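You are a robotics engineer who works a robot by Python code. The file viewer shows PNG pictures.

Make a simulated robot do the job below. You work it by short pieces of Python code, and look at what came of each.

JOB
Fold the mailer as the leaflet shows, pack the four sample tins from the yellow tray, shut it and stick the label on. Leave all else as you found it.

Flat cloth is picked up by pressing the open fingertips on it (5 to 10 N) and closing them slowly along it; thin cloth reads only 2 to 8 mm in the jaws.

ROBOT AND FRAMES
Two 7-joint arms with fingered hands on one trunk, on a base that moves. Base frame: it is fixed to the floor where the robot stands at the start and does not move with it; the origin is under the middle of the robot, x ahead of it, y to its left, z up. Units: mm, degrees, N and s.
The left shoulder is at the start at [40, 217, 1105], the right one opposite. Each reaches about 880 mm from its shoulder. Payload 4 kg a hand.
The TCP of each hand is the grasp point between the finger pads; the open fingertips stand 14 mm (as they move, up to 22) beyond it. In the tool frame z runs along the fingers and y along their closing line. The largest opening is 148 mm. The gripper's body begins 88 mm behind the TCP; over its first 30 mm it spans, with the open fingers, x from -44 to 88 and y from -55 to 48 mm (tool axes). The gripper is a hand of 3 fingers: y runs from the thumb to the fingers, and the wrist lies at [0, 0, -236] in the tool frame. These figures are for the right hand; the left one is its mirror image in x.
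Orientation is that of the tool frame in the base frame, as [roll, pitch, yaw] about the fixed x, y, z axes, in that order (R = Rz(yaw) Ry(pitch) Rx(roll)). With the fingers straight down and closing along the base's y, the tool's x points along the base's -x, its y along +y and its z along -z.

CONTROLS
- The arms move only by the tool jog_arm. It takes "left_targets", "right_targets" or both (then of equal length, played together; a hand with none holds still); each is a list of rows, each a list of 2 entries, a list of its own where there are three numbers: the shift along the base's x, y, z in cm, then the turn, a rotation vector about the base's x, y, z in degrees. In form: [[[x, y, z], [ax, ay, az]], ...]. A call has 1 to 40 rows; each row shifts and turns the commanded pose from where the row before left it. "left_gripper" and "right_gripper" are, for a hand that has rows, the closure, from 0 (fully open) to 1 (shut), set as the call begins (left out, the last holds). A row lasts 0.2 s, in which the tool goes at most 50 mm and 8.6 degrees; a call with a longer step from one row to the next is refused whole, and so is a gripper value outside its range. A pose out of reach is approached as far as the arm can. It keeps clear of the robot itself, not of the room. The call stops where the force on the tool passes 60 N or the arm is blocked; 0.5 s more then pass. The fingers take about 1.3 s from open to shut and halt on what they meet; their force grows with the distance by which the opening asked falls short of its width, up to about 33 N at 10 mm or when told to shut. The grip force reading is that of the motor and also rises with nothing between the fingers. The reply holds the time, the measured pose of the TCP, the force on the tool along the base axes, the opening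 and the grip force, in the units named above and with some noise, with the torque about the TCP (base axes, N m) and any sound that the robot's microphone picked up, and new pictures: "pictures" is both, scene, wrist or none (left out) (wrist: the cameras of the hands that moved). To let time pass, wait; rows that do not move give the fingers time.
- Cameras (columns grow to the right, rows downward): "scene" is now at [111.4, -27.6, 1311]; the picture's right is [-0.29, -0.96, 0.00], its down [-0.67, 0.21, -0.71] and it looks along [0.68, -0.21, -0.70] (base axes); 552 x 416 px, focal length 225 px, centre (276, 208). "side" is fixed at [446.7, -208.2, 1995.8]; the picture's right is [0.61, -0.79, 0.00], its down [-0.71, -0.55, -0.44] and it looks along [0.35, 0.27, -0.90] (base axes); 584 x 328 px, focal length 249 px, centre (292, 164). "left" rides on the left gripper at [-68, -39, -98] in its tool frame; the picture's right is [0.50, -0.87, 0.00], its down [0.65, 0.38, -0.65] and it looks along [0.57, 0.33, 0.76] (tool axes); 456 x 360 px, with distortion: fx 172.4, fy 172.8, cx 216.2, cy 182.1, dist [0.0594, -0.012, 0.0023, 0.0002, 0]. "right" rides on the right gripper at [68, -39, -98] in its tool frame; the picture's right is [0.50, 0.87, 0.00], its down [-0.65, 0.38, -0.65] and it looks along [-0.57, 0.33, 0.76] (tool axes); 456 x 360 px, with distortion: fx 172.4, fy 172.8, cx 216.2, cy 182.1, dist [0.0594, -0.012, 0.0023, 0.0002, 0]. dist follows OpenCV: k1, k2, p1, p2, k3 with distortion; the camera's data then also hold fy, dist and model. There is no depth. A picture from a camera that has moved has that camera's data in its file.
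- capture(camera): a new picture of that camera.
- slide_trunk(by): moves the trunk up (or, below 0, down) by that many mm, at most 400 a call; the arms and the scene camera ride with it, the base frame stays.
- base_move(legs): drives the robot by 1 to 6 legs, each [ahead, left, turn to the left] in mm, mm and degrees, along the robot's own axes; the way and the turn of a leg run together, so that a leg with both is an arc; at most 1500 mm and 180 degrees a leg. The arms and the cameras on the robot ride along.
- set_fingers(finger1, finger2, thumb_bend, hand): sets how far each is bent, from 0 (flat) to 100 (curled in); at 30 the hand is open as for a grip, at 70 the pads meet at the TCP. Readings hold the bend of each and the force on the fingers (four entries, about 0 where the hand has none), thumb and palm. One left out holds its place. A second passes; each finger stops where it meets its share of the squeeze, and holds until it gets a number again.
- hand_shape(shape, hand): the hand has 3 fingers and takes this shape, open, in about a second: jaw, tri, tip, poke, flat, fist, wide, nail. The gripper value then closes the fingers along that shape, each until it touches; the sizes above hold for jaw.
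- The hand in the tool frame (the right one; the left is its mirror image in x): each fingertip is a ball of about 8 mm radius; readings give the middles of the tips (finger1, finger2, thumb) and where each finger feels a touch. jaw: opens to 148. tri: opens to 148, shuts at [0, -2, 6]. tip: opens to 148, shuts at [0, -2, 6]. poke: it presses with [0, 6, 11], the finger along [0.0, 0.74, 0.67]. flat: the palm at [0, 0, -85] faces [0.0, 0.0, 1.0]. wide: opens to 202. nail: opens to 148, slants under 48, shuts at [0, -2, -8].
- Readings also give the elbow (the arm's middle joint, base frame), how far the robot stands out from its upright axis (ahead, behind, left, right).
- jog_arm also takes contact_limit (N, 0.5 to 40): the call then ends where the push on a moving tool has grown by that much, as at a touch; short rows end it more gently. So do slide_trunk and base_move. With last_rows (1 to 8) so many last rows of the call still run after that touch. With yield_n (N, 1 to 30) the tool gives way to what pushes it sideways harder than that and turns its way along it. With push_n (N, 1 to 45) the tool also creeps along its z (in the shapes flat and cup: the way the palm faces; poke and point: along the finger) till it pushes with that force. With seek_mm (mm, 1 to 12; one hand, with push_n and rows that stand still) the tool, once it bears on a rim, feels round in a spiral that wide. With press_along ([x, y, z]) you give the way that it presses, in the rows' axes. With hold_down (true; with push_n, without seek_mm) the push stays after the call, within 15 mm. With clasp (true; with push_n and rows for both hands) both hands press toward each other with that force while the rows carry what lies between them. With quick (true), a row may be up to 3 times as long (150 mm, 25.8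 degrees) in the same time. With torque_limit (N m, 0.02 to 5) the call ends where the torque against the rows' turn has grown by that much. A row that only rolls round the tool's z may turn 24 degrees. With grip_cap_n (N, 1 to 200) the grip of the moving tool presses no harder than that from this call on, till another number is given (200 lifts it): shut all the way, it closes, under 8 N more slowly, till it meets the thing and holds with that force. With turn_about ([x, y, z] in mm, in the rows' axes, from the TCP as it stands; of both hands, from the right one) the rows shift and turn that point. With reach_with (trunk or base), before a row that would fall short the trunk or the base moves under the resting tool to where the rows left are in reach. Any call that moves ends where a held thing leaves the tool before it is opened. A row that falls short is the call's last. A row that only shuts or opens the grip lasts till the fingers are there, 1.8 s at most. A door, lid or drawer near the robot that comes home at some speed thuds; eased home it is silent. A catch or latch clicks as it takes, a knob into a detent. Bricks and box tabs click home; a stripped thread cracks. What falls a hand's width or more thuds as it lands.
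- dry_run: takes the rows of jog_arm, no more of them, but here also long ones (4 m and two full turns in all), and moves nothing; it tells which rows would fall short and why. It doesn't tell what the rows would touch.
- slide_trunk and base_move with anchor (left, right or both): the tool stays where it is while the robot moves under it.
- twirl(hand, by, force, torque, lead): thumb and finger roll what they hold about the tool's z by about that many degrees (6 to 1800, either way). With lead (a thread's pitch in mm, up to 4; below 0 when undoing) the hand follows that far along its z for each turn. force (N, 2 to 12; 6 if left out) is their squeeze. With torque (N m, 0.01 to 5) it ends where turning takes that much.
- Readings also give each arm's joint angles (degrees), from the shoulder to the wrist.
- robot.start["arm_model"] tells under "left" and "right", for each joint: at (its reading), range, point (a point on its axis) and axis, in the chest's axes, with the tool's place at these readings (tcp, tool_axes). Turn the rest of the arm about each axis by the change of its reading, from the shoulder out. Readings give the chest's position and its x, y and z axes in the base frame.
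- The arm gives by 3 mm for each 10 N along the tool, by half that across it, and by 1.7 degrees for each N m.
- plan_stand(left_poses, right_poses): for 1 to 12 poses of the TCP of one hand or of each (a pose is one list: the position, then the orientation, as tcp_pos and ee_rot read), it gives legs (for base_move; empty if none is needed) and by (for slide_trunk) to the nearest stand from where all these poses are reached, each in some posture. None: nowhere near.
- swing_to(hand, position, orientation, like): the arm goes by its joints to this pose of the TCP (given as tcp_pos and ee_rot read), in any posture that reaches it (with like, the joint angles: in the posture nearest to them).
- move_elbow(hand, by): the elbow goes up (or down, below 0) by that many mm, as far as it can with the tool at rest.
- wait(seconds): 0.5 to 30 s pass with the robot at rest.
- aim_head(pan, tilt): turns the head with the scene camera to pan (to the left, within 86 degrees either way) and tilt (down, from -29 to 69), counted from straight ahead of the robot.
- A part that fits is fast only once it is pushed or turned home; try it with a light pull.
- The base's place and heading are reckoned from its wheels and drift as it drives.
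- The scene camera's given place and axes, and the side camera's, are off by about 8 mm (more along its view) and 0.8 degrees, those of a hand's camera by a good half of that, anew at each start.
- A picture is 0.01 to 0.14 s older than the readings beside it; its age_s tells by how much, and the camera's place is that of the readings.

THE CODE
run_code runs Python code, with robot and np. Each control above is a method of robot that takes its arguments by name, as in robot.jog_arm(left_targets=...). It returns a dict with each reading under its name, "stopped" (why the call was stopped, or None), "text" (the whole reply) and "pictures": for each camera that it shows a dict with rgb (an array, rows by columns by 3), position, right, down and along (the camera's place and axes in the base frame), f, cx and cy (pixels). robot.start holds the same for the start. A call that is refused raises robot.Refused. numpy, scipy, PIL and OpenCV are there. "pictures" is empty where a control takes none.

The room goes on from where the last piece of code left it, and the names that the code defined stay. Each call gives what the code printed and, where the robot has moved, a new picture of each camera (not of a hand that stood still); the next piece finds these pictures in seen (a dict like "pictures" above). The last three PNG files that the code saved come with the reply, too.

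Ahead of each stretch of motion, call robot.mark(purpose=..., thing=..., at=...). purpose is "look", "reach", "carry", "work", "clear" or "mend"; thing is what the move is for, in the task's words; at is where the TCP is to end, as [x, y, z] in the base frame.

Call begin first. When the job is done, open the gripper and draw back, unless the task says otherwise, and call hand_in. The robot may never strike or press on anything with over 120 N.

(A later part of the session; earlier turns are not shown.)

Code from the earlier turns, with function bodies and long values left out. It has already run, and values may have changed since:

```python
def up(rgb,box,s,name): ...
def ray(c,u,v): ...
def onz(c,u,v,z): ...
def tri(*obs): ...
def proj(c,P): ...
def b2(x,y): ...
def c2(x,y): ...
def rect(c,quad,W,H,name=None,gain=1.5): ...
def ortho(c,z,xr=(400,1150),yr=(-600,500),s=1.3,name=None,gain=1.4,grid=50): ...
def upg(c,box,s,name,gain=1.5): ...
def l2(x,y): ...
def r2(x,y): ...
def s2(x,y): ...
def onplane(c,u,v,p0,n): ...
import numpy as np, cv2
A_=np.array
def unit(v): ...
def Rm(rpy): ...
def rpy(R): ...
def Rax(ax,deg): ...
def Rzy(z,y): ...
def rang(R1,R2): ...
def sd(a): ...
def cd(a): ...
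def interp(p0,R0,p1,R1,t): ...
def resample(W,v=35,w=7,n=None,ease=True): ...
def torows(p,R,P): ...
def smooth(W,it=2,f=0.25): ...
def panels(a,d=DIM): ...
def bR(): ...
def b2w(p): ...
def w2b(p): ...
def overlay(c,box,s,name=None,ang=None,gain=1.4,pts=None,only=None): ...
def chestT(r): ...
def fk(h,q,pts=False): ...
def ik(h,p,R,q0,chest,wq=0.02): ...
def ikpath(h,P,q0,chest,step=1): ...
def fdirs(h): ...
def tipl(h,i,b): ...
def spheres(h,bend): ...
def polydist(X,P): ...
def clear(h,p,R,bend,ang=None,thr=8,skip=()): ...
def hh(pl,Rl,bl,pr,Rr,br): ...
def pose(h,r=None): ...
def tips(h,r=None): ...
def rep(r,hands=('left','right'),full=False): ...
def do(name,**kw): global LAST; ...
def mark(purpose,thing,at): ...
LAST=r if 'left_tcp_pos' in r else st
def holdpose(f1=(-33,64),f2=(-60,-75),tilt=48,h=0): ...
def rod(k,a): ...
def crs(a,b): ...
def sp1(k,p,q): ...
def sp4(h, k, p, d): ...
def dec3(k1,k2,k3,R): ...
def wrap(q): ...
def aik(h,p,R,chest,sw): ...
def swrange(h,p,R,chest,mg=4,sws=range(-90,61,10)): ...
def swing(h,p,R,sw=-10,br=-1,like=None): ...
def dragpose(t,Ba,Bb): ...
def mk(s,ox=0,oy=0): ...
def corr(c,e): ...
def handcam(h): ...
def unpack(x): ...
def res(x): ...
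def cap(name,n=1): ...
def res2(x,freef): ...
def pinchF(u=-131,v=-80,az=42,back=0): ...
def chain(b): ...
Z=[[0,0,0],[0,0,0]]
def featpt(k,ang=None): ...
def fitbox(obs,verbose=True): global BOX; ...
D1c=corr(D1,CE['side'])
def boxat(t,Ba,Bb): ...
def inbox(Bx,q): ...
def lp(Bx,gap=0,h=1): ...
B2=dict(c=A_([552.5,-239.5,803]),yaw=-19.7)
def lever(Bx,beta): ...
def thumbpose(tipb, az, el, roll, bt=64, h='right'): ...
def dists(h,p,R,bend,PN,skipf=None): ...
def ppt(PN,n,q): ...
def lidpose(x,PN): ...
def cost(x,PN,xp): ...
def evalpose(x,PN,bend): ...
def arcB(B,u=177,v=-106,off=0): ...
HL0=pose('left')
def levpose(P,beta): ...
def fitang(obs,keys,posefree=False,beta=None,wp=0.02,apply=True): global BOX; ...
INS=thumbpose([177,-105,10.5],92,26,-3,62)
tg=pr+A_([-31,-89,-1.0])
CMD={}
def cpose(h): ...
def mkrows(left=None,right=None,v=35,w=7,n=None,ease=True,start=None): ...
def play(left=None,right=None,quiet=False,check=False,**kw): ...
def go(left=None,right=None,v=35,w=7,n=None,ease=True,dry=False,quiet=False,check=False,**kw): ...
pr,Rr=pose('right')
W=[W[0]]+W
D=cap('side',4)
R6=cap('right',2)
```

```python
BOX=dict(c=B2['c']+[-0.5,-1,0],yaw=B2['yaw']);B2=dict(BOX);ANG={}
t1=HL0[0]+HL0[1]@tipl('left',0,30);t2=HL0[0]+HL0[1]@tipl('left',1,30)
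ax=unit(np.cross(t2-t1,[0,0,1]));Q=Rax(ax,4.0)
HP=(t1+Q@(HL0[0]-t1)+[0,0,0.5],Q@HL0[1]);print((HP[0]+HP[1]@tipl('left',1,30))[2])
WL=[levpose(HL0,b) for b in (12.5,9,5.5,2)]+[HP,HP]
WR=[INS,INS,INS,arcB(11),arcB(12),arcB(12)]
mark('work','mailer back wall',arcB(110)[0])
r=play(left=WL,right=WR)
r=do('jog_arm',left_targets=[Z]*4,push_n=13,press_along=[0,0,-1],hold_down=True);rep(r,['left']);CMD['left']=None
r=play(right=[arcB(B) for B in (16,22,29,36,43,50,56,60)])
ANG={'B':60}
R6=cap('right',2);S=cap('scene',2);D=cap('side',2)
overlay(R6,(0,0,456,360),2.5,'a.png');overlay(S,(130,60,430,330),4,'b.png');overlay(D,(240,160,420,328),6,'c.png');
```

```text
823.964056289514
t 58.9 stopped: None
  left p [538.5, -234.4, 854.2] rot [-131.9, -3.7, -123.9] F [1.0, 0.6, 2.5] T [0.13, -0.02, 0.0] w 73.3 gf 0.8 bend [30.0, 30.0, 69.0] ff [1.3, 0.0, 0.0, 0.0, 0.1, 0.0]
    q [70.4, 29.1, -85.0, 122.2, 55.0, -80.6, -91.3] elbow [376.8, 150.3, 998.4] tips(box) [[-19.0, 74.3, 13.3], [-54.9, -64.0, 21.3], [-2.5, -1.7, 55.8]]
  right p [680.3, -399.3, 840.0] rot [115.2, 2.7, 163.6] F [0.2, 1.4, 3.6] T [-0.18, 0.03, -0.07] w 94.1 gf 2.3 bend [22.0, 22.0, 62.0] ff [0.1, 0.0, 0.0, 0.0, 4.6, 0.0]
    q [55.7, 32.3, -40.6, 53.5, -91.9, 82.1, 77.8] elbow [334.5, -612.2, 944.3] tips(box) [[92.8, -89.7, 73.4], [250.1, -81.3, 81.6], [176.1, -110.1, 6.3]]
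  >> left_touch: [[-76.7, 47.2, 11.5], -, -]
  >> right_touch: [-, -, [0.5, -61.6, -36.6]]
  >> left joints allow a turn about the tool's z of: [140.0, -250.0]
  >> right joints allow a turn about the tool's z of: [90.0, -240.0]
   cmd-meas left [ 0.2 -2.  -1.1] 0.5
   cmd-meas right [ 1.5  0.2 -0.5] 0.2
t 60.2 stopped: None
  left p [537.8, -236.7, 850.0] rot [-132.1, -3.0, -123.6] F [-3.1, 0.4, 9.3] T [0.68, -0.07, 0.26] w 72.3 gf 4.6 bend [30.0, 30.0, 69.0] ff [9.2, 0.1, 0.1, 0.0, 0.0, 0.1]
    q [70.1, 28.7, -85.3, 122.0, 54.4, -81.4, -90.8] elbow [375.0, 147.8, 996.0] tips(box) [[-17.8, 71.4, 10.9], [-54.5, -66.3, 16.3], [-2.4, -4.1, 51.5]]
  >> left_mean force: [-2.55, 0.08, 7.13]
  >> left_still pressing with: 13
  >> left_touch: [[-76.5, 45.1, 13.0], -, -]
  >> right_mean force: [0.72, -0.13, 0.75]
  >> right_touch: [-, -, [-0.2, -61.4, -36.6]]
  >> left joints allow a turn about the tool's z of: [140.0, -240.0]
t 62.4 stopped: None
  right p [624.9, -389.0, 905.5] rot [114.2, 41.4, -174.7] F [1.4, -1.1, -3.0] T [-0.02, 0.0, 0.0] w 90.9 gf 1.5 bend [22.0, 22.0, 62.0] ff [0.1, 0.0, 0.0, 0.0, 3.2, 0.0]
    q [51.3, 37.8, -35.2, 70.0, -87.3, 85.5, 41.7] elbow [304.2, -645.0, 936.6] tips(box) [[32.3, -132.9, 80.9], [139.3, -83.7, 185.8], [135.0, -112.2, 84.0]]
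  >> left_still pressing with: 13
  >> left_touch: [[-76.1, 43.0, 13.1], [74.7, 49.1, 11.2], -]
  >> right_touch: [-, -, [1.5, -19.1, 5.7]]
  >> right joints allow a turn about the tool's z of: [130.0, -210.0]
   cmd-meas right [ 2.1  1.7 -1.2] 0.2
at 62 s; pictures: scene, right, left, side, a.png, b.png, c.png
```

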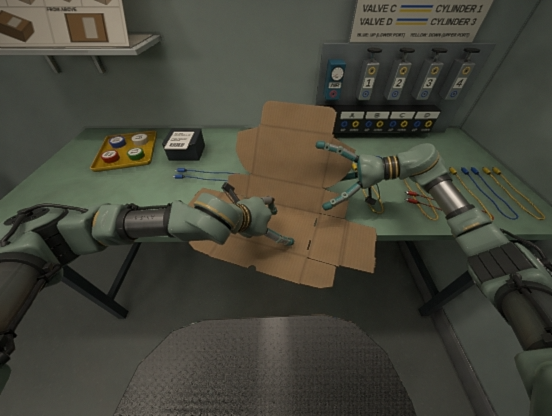

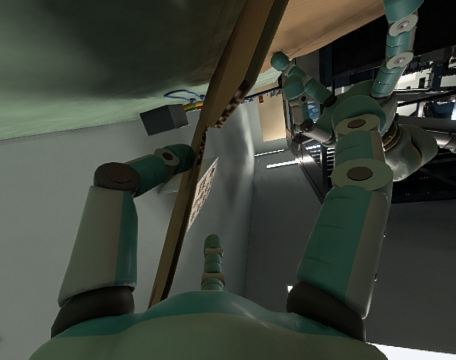

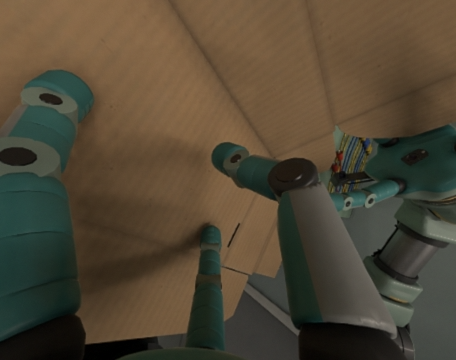

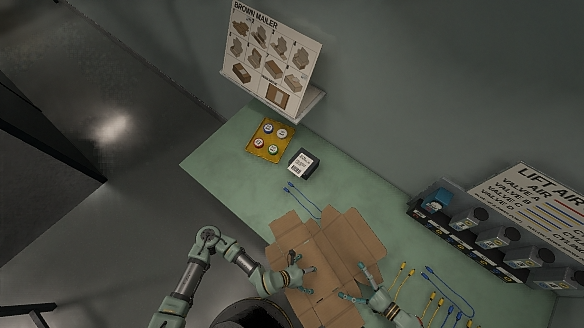

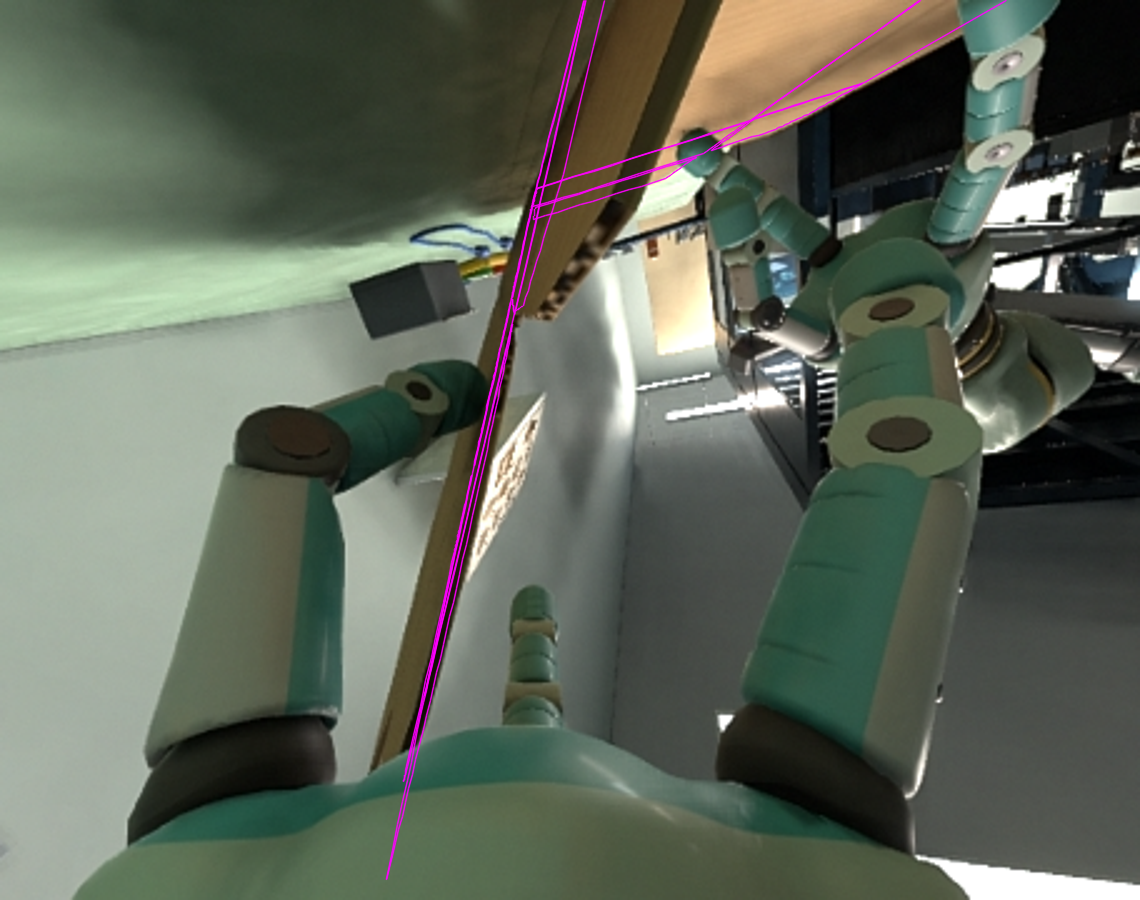

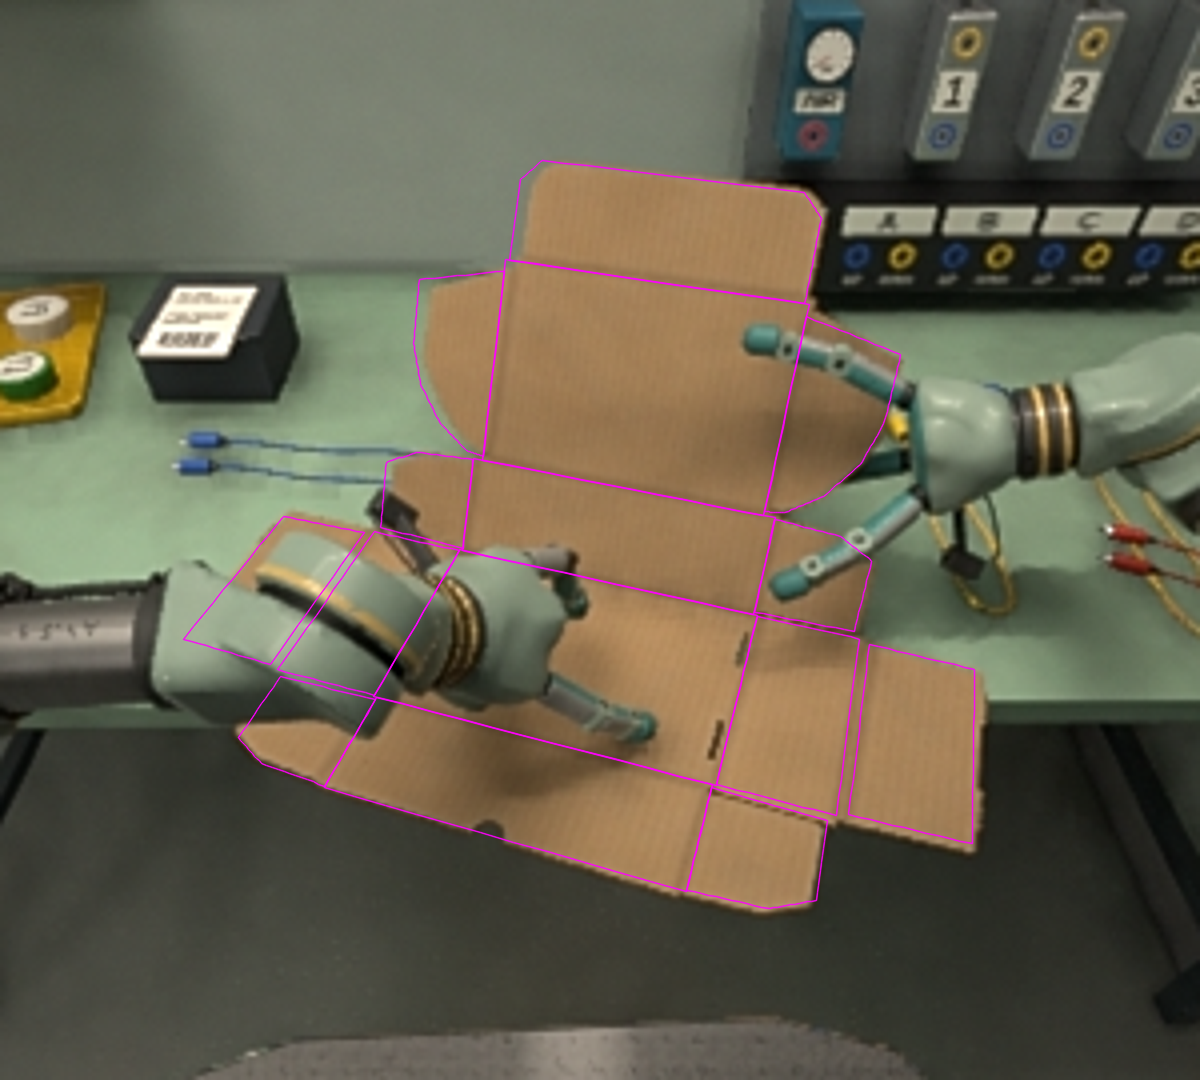

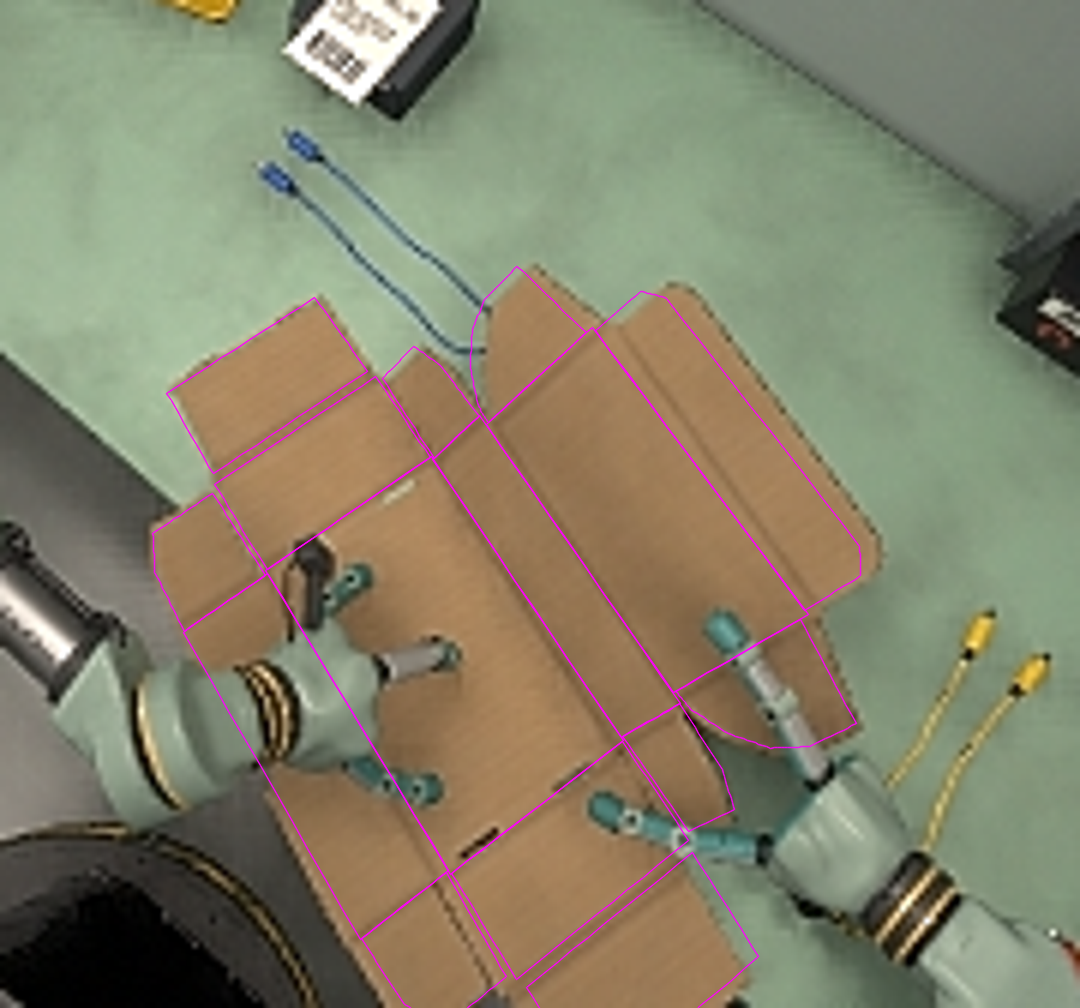

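```python
x=fitang([(D,mk(6,240,160),dict(I_FL=(168,393),I_BL=(319,296),Df_L=(535,264),Lf_L=(620,322),Lf_R=(826,601),Df_R=(863,729),C_FR=(441,876),So_BL=(412,480),So_FR=(463,857),E_FL=(151,534))),
 (S,mk(4,130,60),dict(Df_L=(430,283),Lf_L=(518,262),Lf_R=(812,304),Df_R=(902,356),I_BR=(982,674),I_FR=(973,851),C_FR=(714,786),E_FR=(817,903),E_FL=(236,731),C_BR=(758,615)))],['B','lid'],posefree=True,beta=1)
print(BOX)
```

```text
{'B': 56.9, 'lid': -3.7} dpose [-1.3 -0.8 -0.5  0.6] rms 0.66
{'c': array([ 550.6, -241.3,  803.4]), 'yaw': np.float64(-20.217978945265422), 'R': array([[ 0.9,  0.3, -0. ],
       [-0.3,  0.9,  0. ],
       [ 0. ,  0. ,  1. ]])}
at 62 s; pictures: none, as the robot has not moved
```

```python
B2=dict(c=A_([550.8,-241.2,803]),yaw=-20.2);BOX=dict(B2)
pl,Rl=pose('left');t1=tips('left')[0]
rv=(ax*0.55).tolist()
r=do('jog_arm',left_targets=[[[0,0,0],rv]]*3+[Z],push_n=22,press_along=[0,0,-1],hold_down=True,turn_about=(t1-pl).tolist());rep(r,['left'])
r=play(right=[arcB(B) for B in (64,71,78,85,92,99,106,111,114)])
print(LAST['left_force'],LAST['left_finger forces'])
ANG={'B':112}
R6=cap('right',2);S=cap('scene',2);D=cap('side',2)
overlay(R6,(0,0,456,360),2.5,'a.png');overlay(S,(130,30,430,330),3.6,'b.png');overlay(D,(240,160,420,328),6,'c.png');
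```

```text
t 63.5 stopped: stopped in row 3 (left hand): the held thing left the tool; the commanded pose is now the measured one
  left p [538.6, -235.6, 848.6] rot [-132.4, -1.9, -123.3] F [-1.3, -0.7, 5.6] T [0.37, -0.07, 0.1] w 71.6 gf 2.9 bend [31.0, 30.0, 69.0] ff [5.7, 0.2, 0.1, 0.0, 0.0, 0.1]
    q [70.6, 28.4, -85.7, 122.0, 54.9, -82.7, -90.4] elbow [375.3, 144.6, 996.2] tips(box) [[-16.6, 74.0, 11.6], [-52.3, -63.9, 13.7], [-1.1, -1.8, 50.1]]
  >> left_touch: [[-74.8, 43.9, 12.8], [75.5, 48.7, 12.1], -]
  >> right_touch: [-, -, [0.8, -16.2, 5.9]]
  >> left joints allow a turn about the tool's z of: [140.0, -240.0]
  >> stopped in row 3 (left hand): the held thing left the tool; the commanded pose is now the measured one
t 66.2 stopped: stopped in row 9 (left hand): the held thing left the tool; the commanded pose is now the measured one
  right p [538.0, -367.4, 915.8] rot [121.1, 54.6, -149.4] F [1.7, -1.7, -0.2] T [0.09, -0.16, -0.23] w 90.6 gf 3.2 bend [22.0, 23.0, 62.0] ff [0.0, 1.5, 0.0, 0.0, 3.3, 1.0]
    q [49.0, 41.8, -37.7, 81.2, -83.5, 94.8, 21.9] elbow [286.8, -665.5, 935.2] tips(box) [[-36.2, -166.1, 70.6], [21.8, -97.2, 199.0], [48.7, -112.5, 99.5]]
  >> left_touch: [[-74.7, 45.5, 12.4], [74.5, 48.9, 11.8], -]
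  >> right_touch: [-, [-33.9, 11.2, -89.8], [0.2, -18.1, 9.6]]
  >> right joints allow a turn about the tool's z of: [150.0, -190.0]
  >> stopped in row 9 (left hand): the held thing left the tool; the commanded pose is now the measured one
[-1.0, 0.9, 2.6] [2.2, 1.3, 0.0, 0.1, 0.0, 0.0]
at 66 s; pictures: scene, right, side, a.png, b.png, c.png
```

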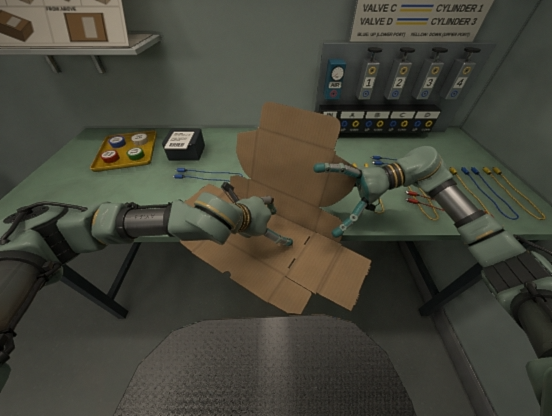

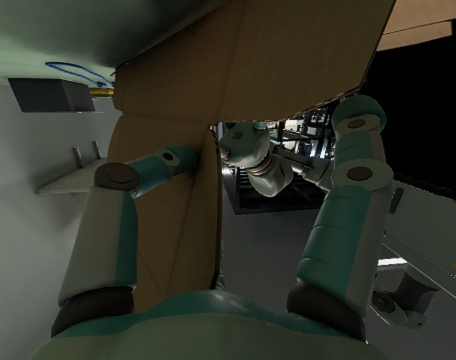

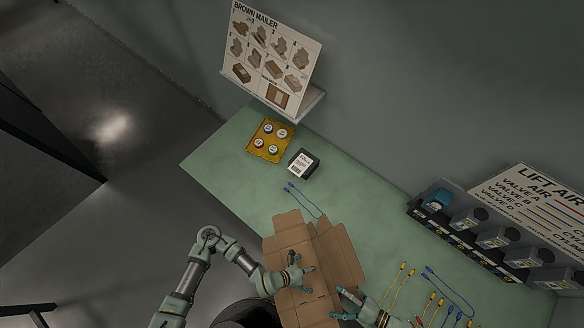

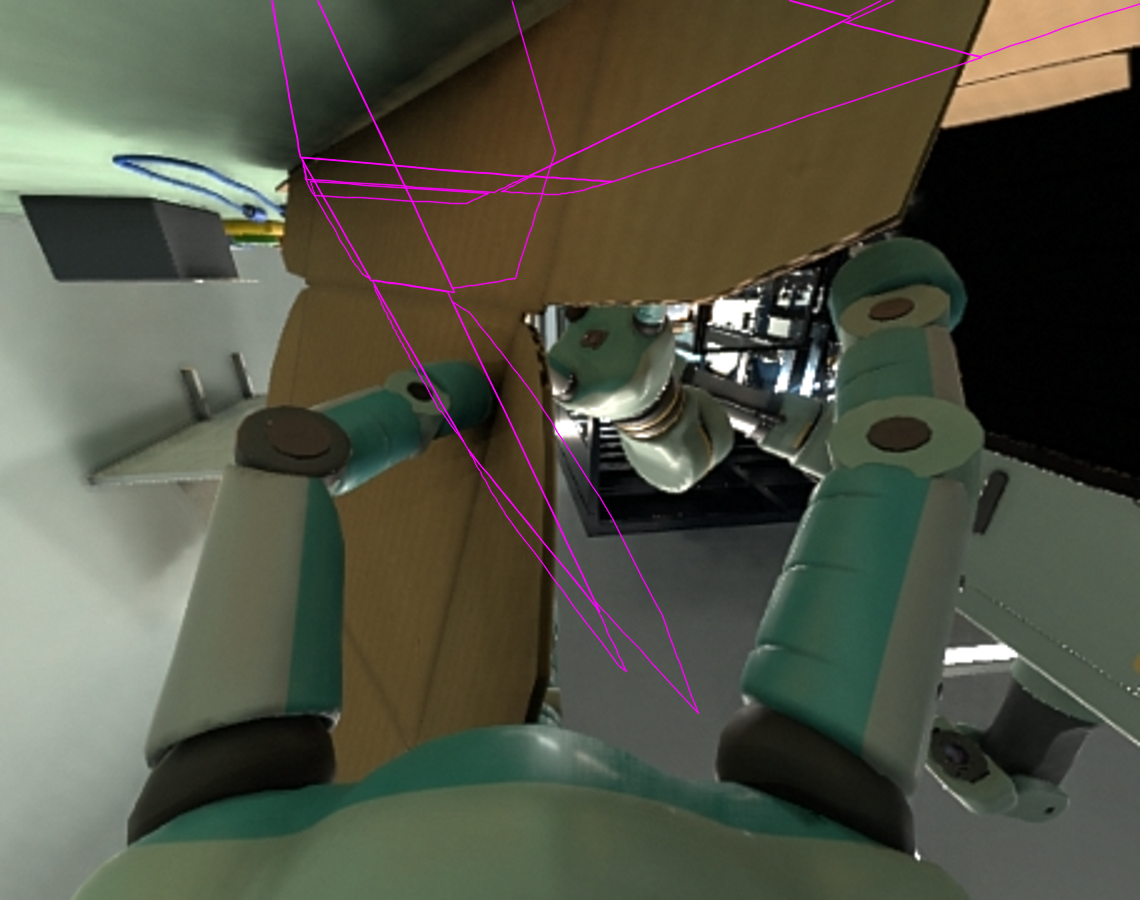

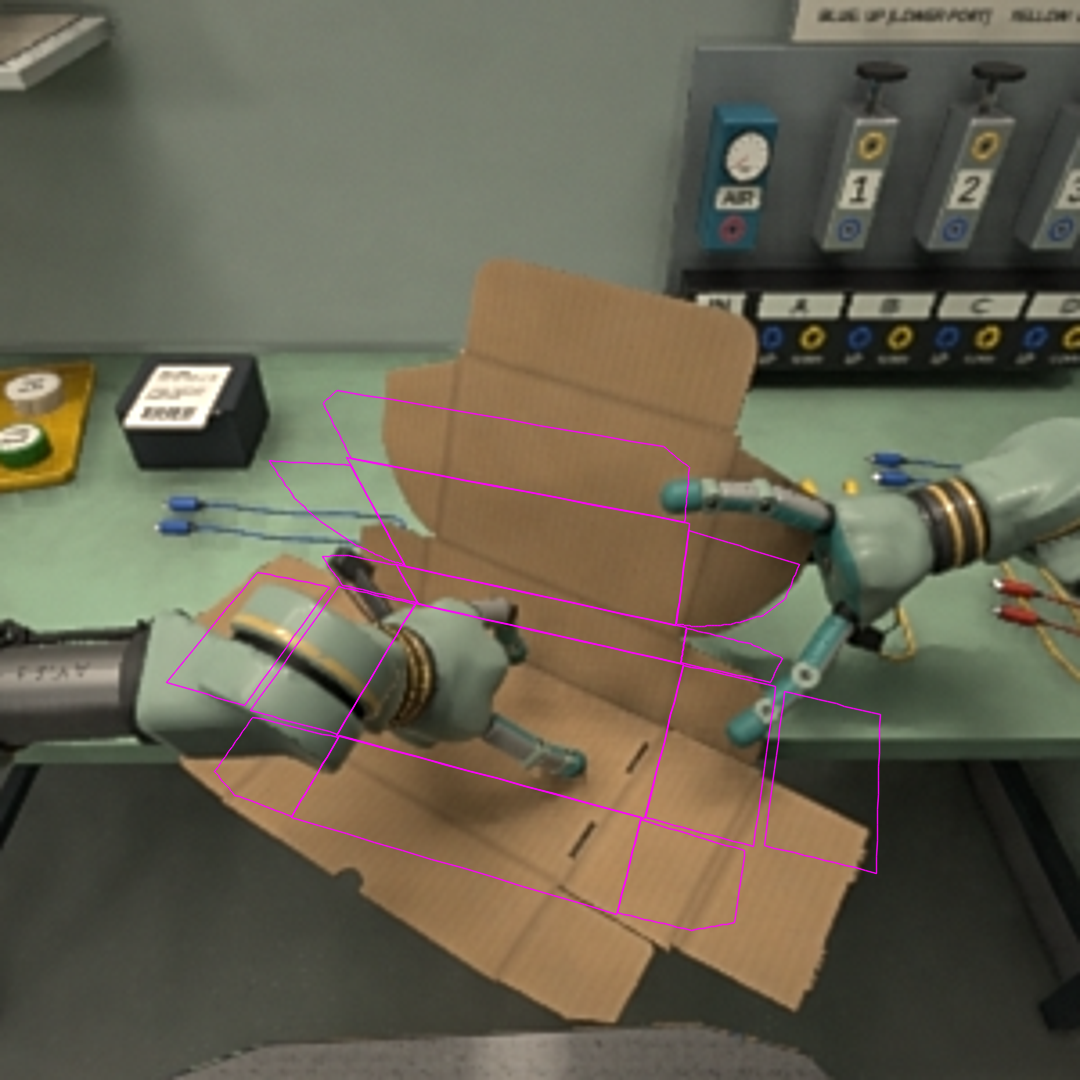

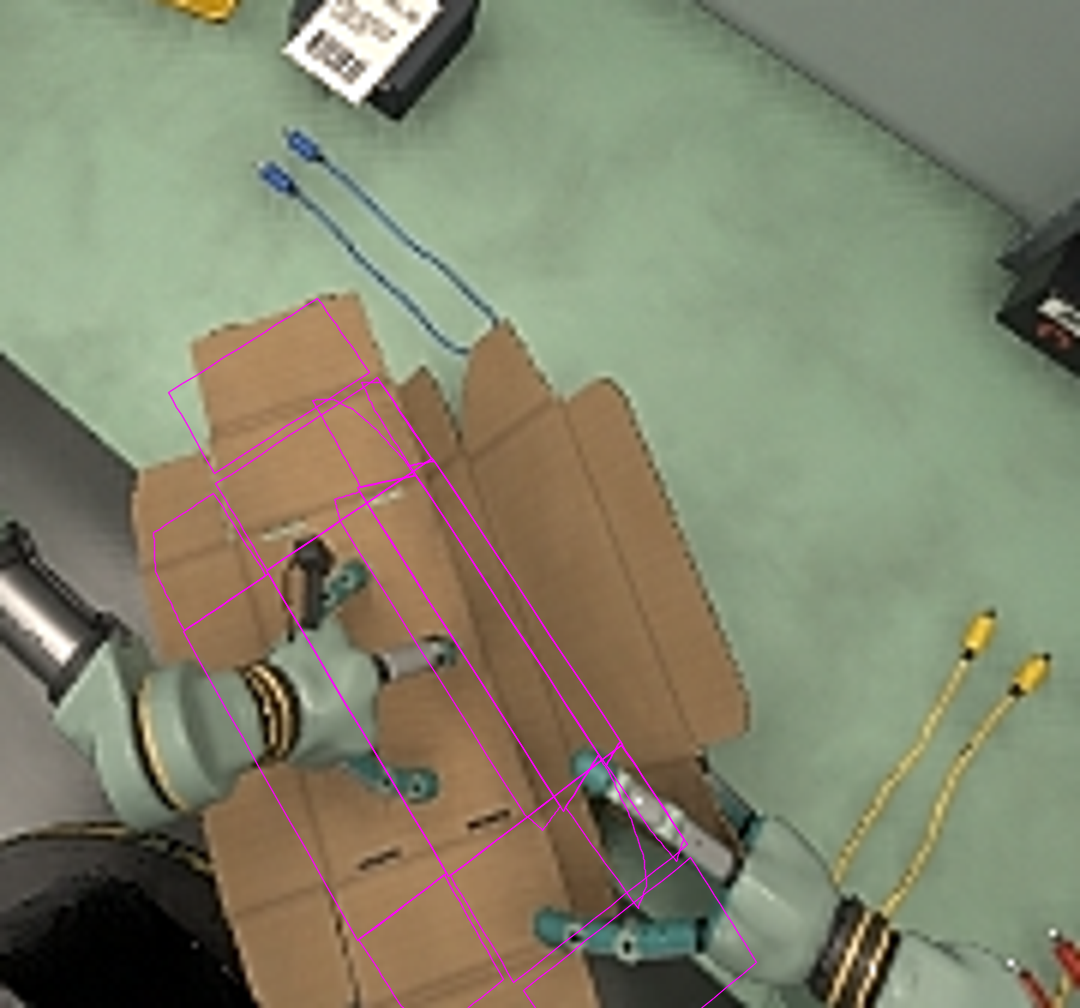

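```python
B2=dict(c=A_([520.,-260,803]),yaw=-34);BOX=dict(B2);ANG={'B':70}
x=fitang([(D,mk(6,240,160),dict(I_FL=(192,343),I_BL=(358,293),Df_L=(505,320),Lf_L=(563,402),Lf_R=(700,748),So_BL=(400,491),So_FL=(263,537),Si_FL=(305,526),So_FR=(360,866),Si_FR=(400,853),Si_BR=(469,826),So_BR=(509,814),E_FL=(133,470),E_BL=(422,367))),
 (S,mk(3.6,130,30),dict(Df_L=(387,373),Lf_L=(465,353),Lf_R=(736,431),I_BR=(868,829),I_FR=(797,1009),C_FR=(558,887),E_FR=(613,1021),So_FR=(573,856),So_BR=(645,744),N=(352,869)))],['B','lid'],posefree=True,beta=0)
print(BOX)
L6=cap('left',2)
overlay(R6,(0,0,456,360),2.5,'a.png');overlay(S,(130,30,430,330),3.6,'b.png');overlay(L6,(0,0,456,360),2.5,'c.png');
print(w2b(tips('left')),w2b(tips('right')))
```

```text
{'B': 72.7, 'lid': -2.1} dpose [-0.9 47.9 -1.4 -2. ] rms 0.83
{'c': array([ 519.2, -212.1,  802.7]), 'yaw': np.float64(-35.35433419136502), 'R': array([[ 0.8,  0.6,  0. ],
       [-0.6,  0.8, -0. ],
       [-0. , -0. ,  1. ]])}
[[  3.6  63.   12.5]
 [  6.4 -79.1  12.6]
 [ 38.9  -6.6  51.3]] [[  49.1 -176.5   69. ]
 [  83.3  -97.3  199.9]
 [ 116.1 -103.2  101.2]]
at 66 s; pictures: a.png, b.png, c.png
```

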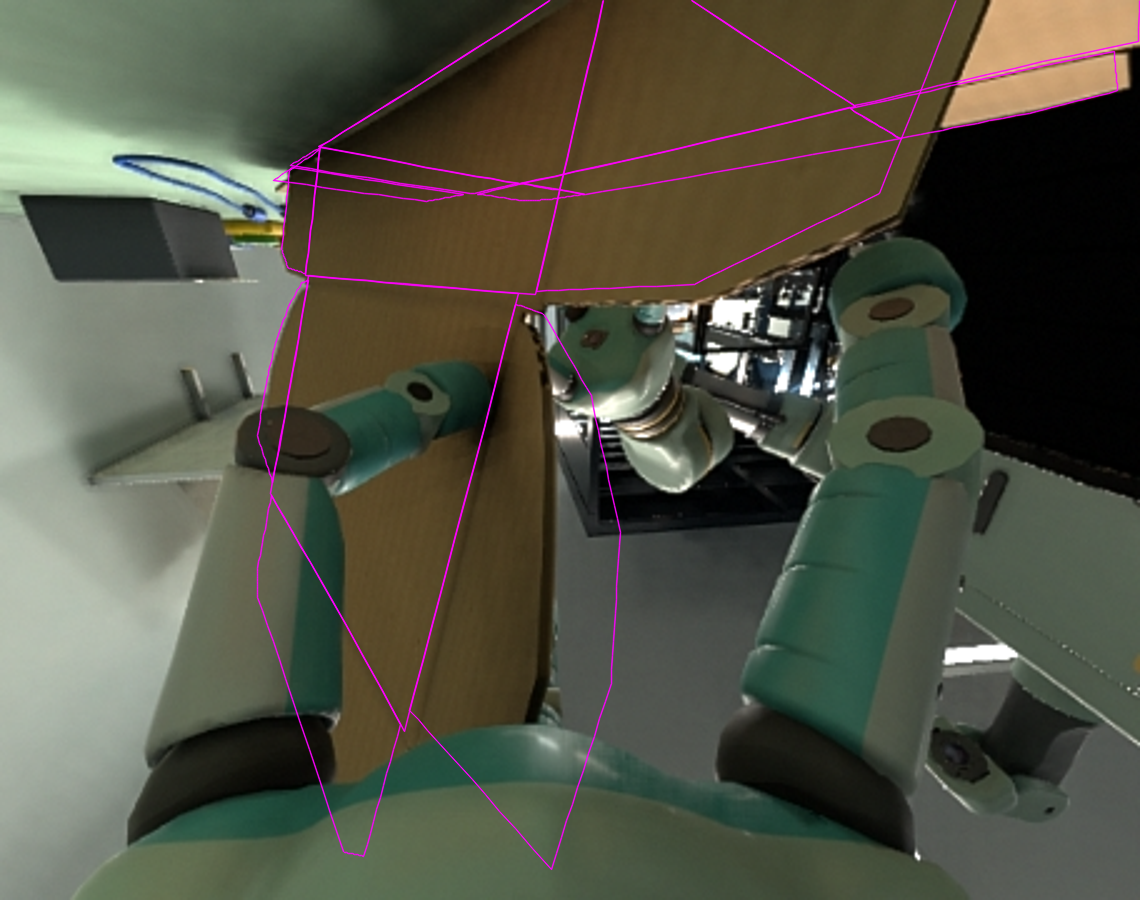

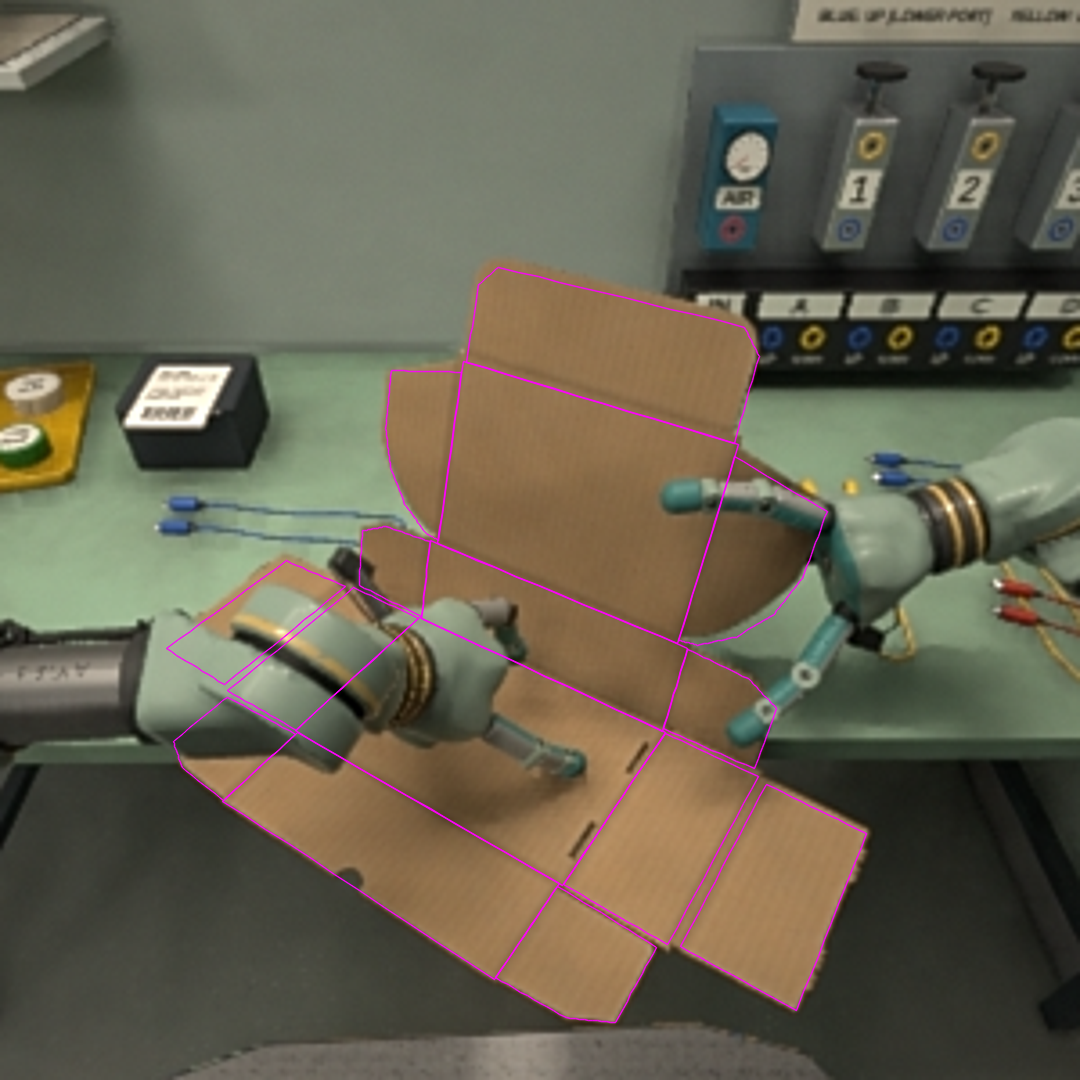

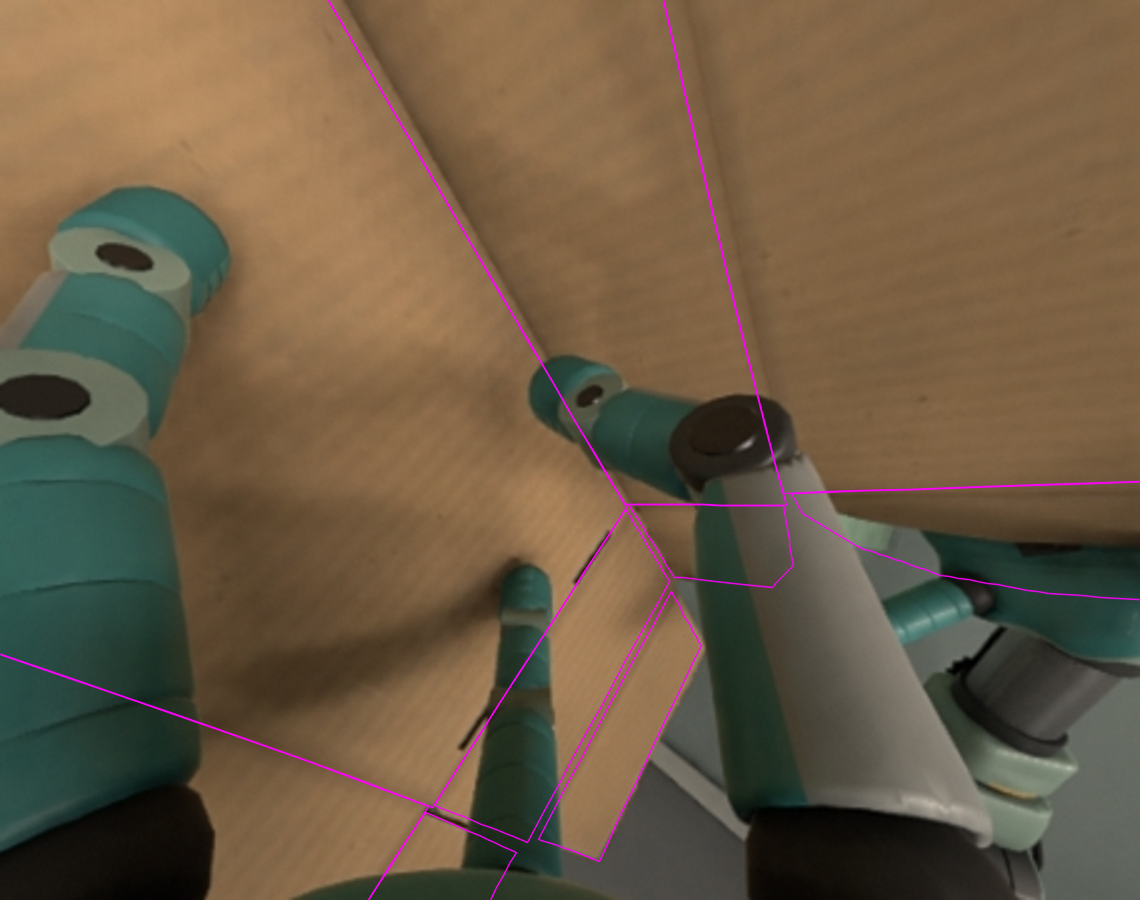

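```python
B2=dict(c=A_([519.2,-212.1,803]),yaw=-35.4);BOX=dict(B2);CMD={}
class Halt(Exception): pass
def run(left=None,right=None,tries=3,ok=(),**kw):
    """play, going on after a 'held thing left' stop; raise on any other stop"""
    L,Rr_=left,right
    for k in range(tries):
        r=play(L,Rr_,**kw)
        if r is None: raise Halt('not in reach')
        s=r['stopped']
        if s is None: return r
        if 'held thing left' in s:
            P=L or Rr_;h='left' if L else 'right';p,R=pose(h)
            i=int(s.split('row ')[1].split(' ')[0])
            j=min(range(max(0,i-3),min(i+1,len(P))),key=lambda j:np.linalg.norm(P[j][0]-p)/5+rang(P[j][1],R))
            j=min(j,len(P)-1);L=L and L[j:];Rr_=Rr_ and Rr_[j:];kw.pop('check',None);continue
        if any(o in s for o in ok): return r
        raise Halt(s)
    raise Halt('too many stops')
def path(h,W,v=35,w=7,n=None,ease=True): return resample([cpose(h)]+list(W),v,w,n,ease)
P=path('right',[arcB(69,v=-108),arcB(60,v=-108),arcB(50,v=-108)],v=12,w=4)
for q in P: print(clear('right',*q,(22,22,62),{'B':70},thr=3))
mark('mend','mailer back wall',P[-1][0])
r=run(right=P,check=True)
ANG={'B':60}
R6=cap('right',2);S=cap('scene',2);D=cap('side',2)
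overlay(R6,(0,0,456,360),2.5,'a.png');overlay(S,(130,30,430,330),3.6,'b.png');overlay(D,(240,160,420,328),6,'c.png');
```

```text
{'lid:f2.2': -0.0, 'lid:tip2': -4.2, 'DR:f1.0': -7.2, 'DR:f2.2': 2.2, 'DR:tip2': 2.3}
{'lid:f2.2': 0.9, 'lid:tip2': -3.1, 'DR:f1.0': -8.7, 'DR:f2.2': 2.2, 'DR:tip2': 2.0}
{'lid:f2.2': 1.7, 'lid:tip2': -2.0, 'DR:f1.0': -10.3, 'DR:palm': 2.9, 'DR:f2.2': 2.5, 'DR:tip2': 1.8}
{'lid:f2.2': 2.5, 'lid:tip2': -1.1, 'DR:f1.0': -10.0, 'DR:palm': 2.8, 'DR:f2.2': 2.8, 'DR:tip2': 1.7}
{'lid:tip2': -0.2, 'DR:f1.0': -8.1, 'DR:tip2': 1.7}
{'lid:tip2': 0.7, 'DR:f1.0': -6.2, 'DR:tip2': 1.8}
{'lid:tip2': 1.4, 'DR:f1.0': -4.1, 'DR:tip2': 2.0}
{'lid:tip2': 2.1, 'DR:f1.0': -2.0, 'DR:tip2': 2.4}
{'lid:tip2': 2.7, 'DR:f1.0': 0.3, 'DR:tip2': 2.8}
{'lid:f1.1': 1.5, 'lid:f1.2': -0.9, 'lid:tip1': 1.9, 'DR:f1.0': -9.7, 'DR:f1.1': -4.6, 'DR:f1.2': -0.9}
{'lid:f1.1': 0.2, 'lid:f1.2': -4.3, 'lid:tip1': -4.1, 'DR:f1.0': -2.8, 'DR:f1.1': -3.6, 'DR:f1.2': -3.5}
{}
{}
t 68.0 stopped: stopped in row 7 (right hand): the held thing left the tool; the commanded pose is now the measured one
  right p [536.9, -368.3, 912.6] rot [117.6, 49.5, -167.3] F [0.2, -1.8, -1.6] T [0.01, -0.03, -0.03] w 89.4 gf 1.6 bend [22.0, 22.0, 63.0] ff [0.0, 0.1, 0.1, 0.1, 2.4, 0.4]
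    q [39.4, 45.5, -30.6, 95.4, -84.8, 76.1, 46.6] elbow [245.3, -686.0, 917.3] tips(box) [[33.8, -162.0, 75.3], [101.8, -87.0, 195.6], [120.0, -107.6, 95.7]]
  >> left_touch: [[-74.0, 46.6, 13.0], [74.4, 48.9, 11.9], -]
  >> right_touch: [-, -, [0.8, -15.6, 8.3]]
  >> right joints allow a turn about the tool's z of: [130.0, -210.0]
  >> stopped in row 7 (right hand): the held thing left the tool; the commanded pose is now the measured one
t 69.0 stopped: stopped in row 4 (right hand): the held thing left the tool; the commanded pose is now the measured one
  right p [538.2, -367.7, 913.8] rot [116.7, 48.9, -171.3] F [0.9, -1.6, -1.2] T [-0.04, 0.0, 0.01] w 89.3 gf 1.5 bend [22.0, 22.0, 63.0] ff [0.0, 0.0, 0.0, 0.1, 2.0, 0.1]
    q [37.6, 46.1, -29.6, 98.1, -85.5, 72.0, 51.6] elbow [238.1, -687.4, 912.7] tips(box) [[31.6, -156.6, 77.6], [105.5, -85.6, 196.8], [119.9, -108.1, 96.3]]
  >> left_touch: [[-74.1, 46.0, 12.8], [75.6, 50.1, 11.3], -]
  >> right_touch: [-, -, [-0.3, -15.0, 7.1]]
  >> right joints allow a turn about the tool's z of: [120.0, -220.0]
  >> stopped in row 4 (right hand): the held thing left the tool; the commanded pose is now the measured one
t 70.5 stopped: stopped in row 6 (left hand): the held thing left the tool; the commanded pose is now the measured one
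  right p [538.4, -368.7, 910.6] rot [115.6, 44.7, 175.4] F [-0.4, -1.3, -0.5] T [0.08, -0.03, -0.02] w 88.7 gf 1.1 bend [22.0, 22.0, 63.0] ff [0.1, 0.1, 0.1, 0.0, 1.0, 0.9]
    q [31.6, 48.6, -27.1, 108.5, -93.9, 58.3, 75.0] elbow [209.6, -700.8, 906.3] tips(box) [[23.2, -141.1, 80.8], [118.7, -84.8, 192.2], [121.6, -112.8, 92.6]]
  >> left_touch: [[-73.9, 46.4, 13.2], [75.4, 50.0, 12.7], -]
  >> right_touch: [-, -, [0.6, -14.1, 4.9]]
  >> right joints allow a turn about the tool's z of: [100.0, -240.0]
  >> stopped in row 6 (left hand): the held thing left the tool; the commanded pose is now the measured one
Traceback (most recent call last):
  File "code57", line 24, in <module>
    r=run(right=P,check=True)
  File "code57", line 19, in run
    raise Halt('too many stops')
Halt: too many stops
at 70 s; pictures: scene, right, side
```

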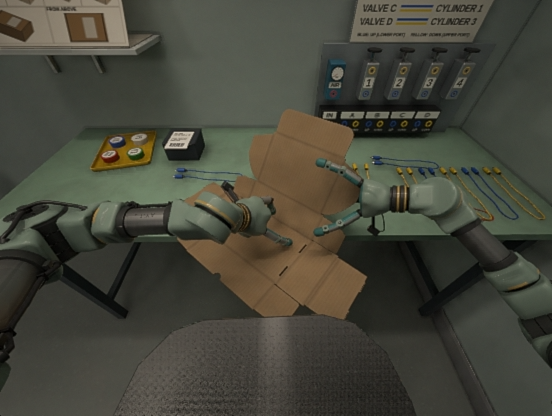

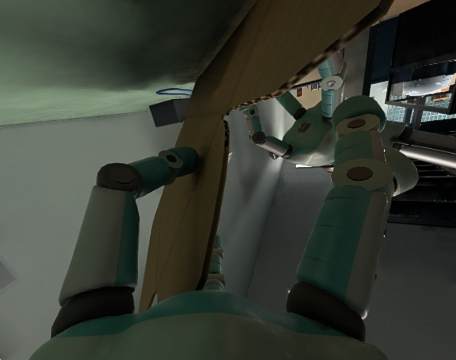

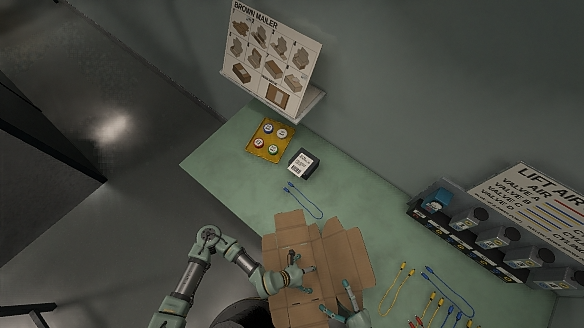

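```python
R6=cap('right',2);S=cap('scene',3);D=cap('side',3);L6=cap('left',2)
overlay(S,(130,80,430,330),4,'a.png',ang=False);overlay(D,(240,180,400,328),7,'b.png',ang=False);overlay(L6,(0,0,456,360),2.5,'c.png',ang=False);
rep(LAST)
```

```text
t 70.5 stopped: stopped in row 6 (left hand): the held thing left the tool; the commanded pose is now the measured one
  left p [537.7, -232.7, 849.0] rot [-133.0, -1.5, -123.3] F [-0.9, 0.6, 2.5] T [0.03, 0.06, 0.01] w 71.6 gf 0.6 bend [31.0, 29.0, 69.0] ff [1.1, 0.6, 0.0, 0.0, 0.0, 0.1]
    q [71.3, 28.5, -86.0, 122.2, 56.2, -83.5, -90.1] elbow [371.8, 148.0, 996.5] tips(box) [[2.7, 62.0, 11.4], [5.9, -78.7, 12.6], [39.7, -5.6, 50.3]]
  right p [538.4, -368.7, 910.6] rot [115.6, 44.7, 175.4] F [-0.4, -1.3, -0.5] T [0.08, -0.03, -0.02] w 88.7 gf 1.1 bend [22.0, 22.0, 63.0] ff [0.1, 0.1, 0.1, 0.0, 1.0, 0.9]
    q [31.6, 48.6, -27.1, 108.5, -93.9, 58.3, 75.0] elbow [209.6, -700.8, 906.3] tips(box) [[23.2, -141.1, 80.8], [118.7, -84.8, 192.2], [121.6, -112.8, 92.6]]
  >> left_touch: [[-73.9, 46.4, 13.2], [75.4, 50.0, 12.7], -]
  >> right_touch: [-, -, [0.6, -14.1, 4.9]]
  >> right joints allow a turn about the tool's z of: [100.0, -240.0]
  >> stopped in row 6 (left hand): the held thing left the tool; the commanded pose is now the measured one
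at 70 s; pictures: a.png, b.png, c.png
```

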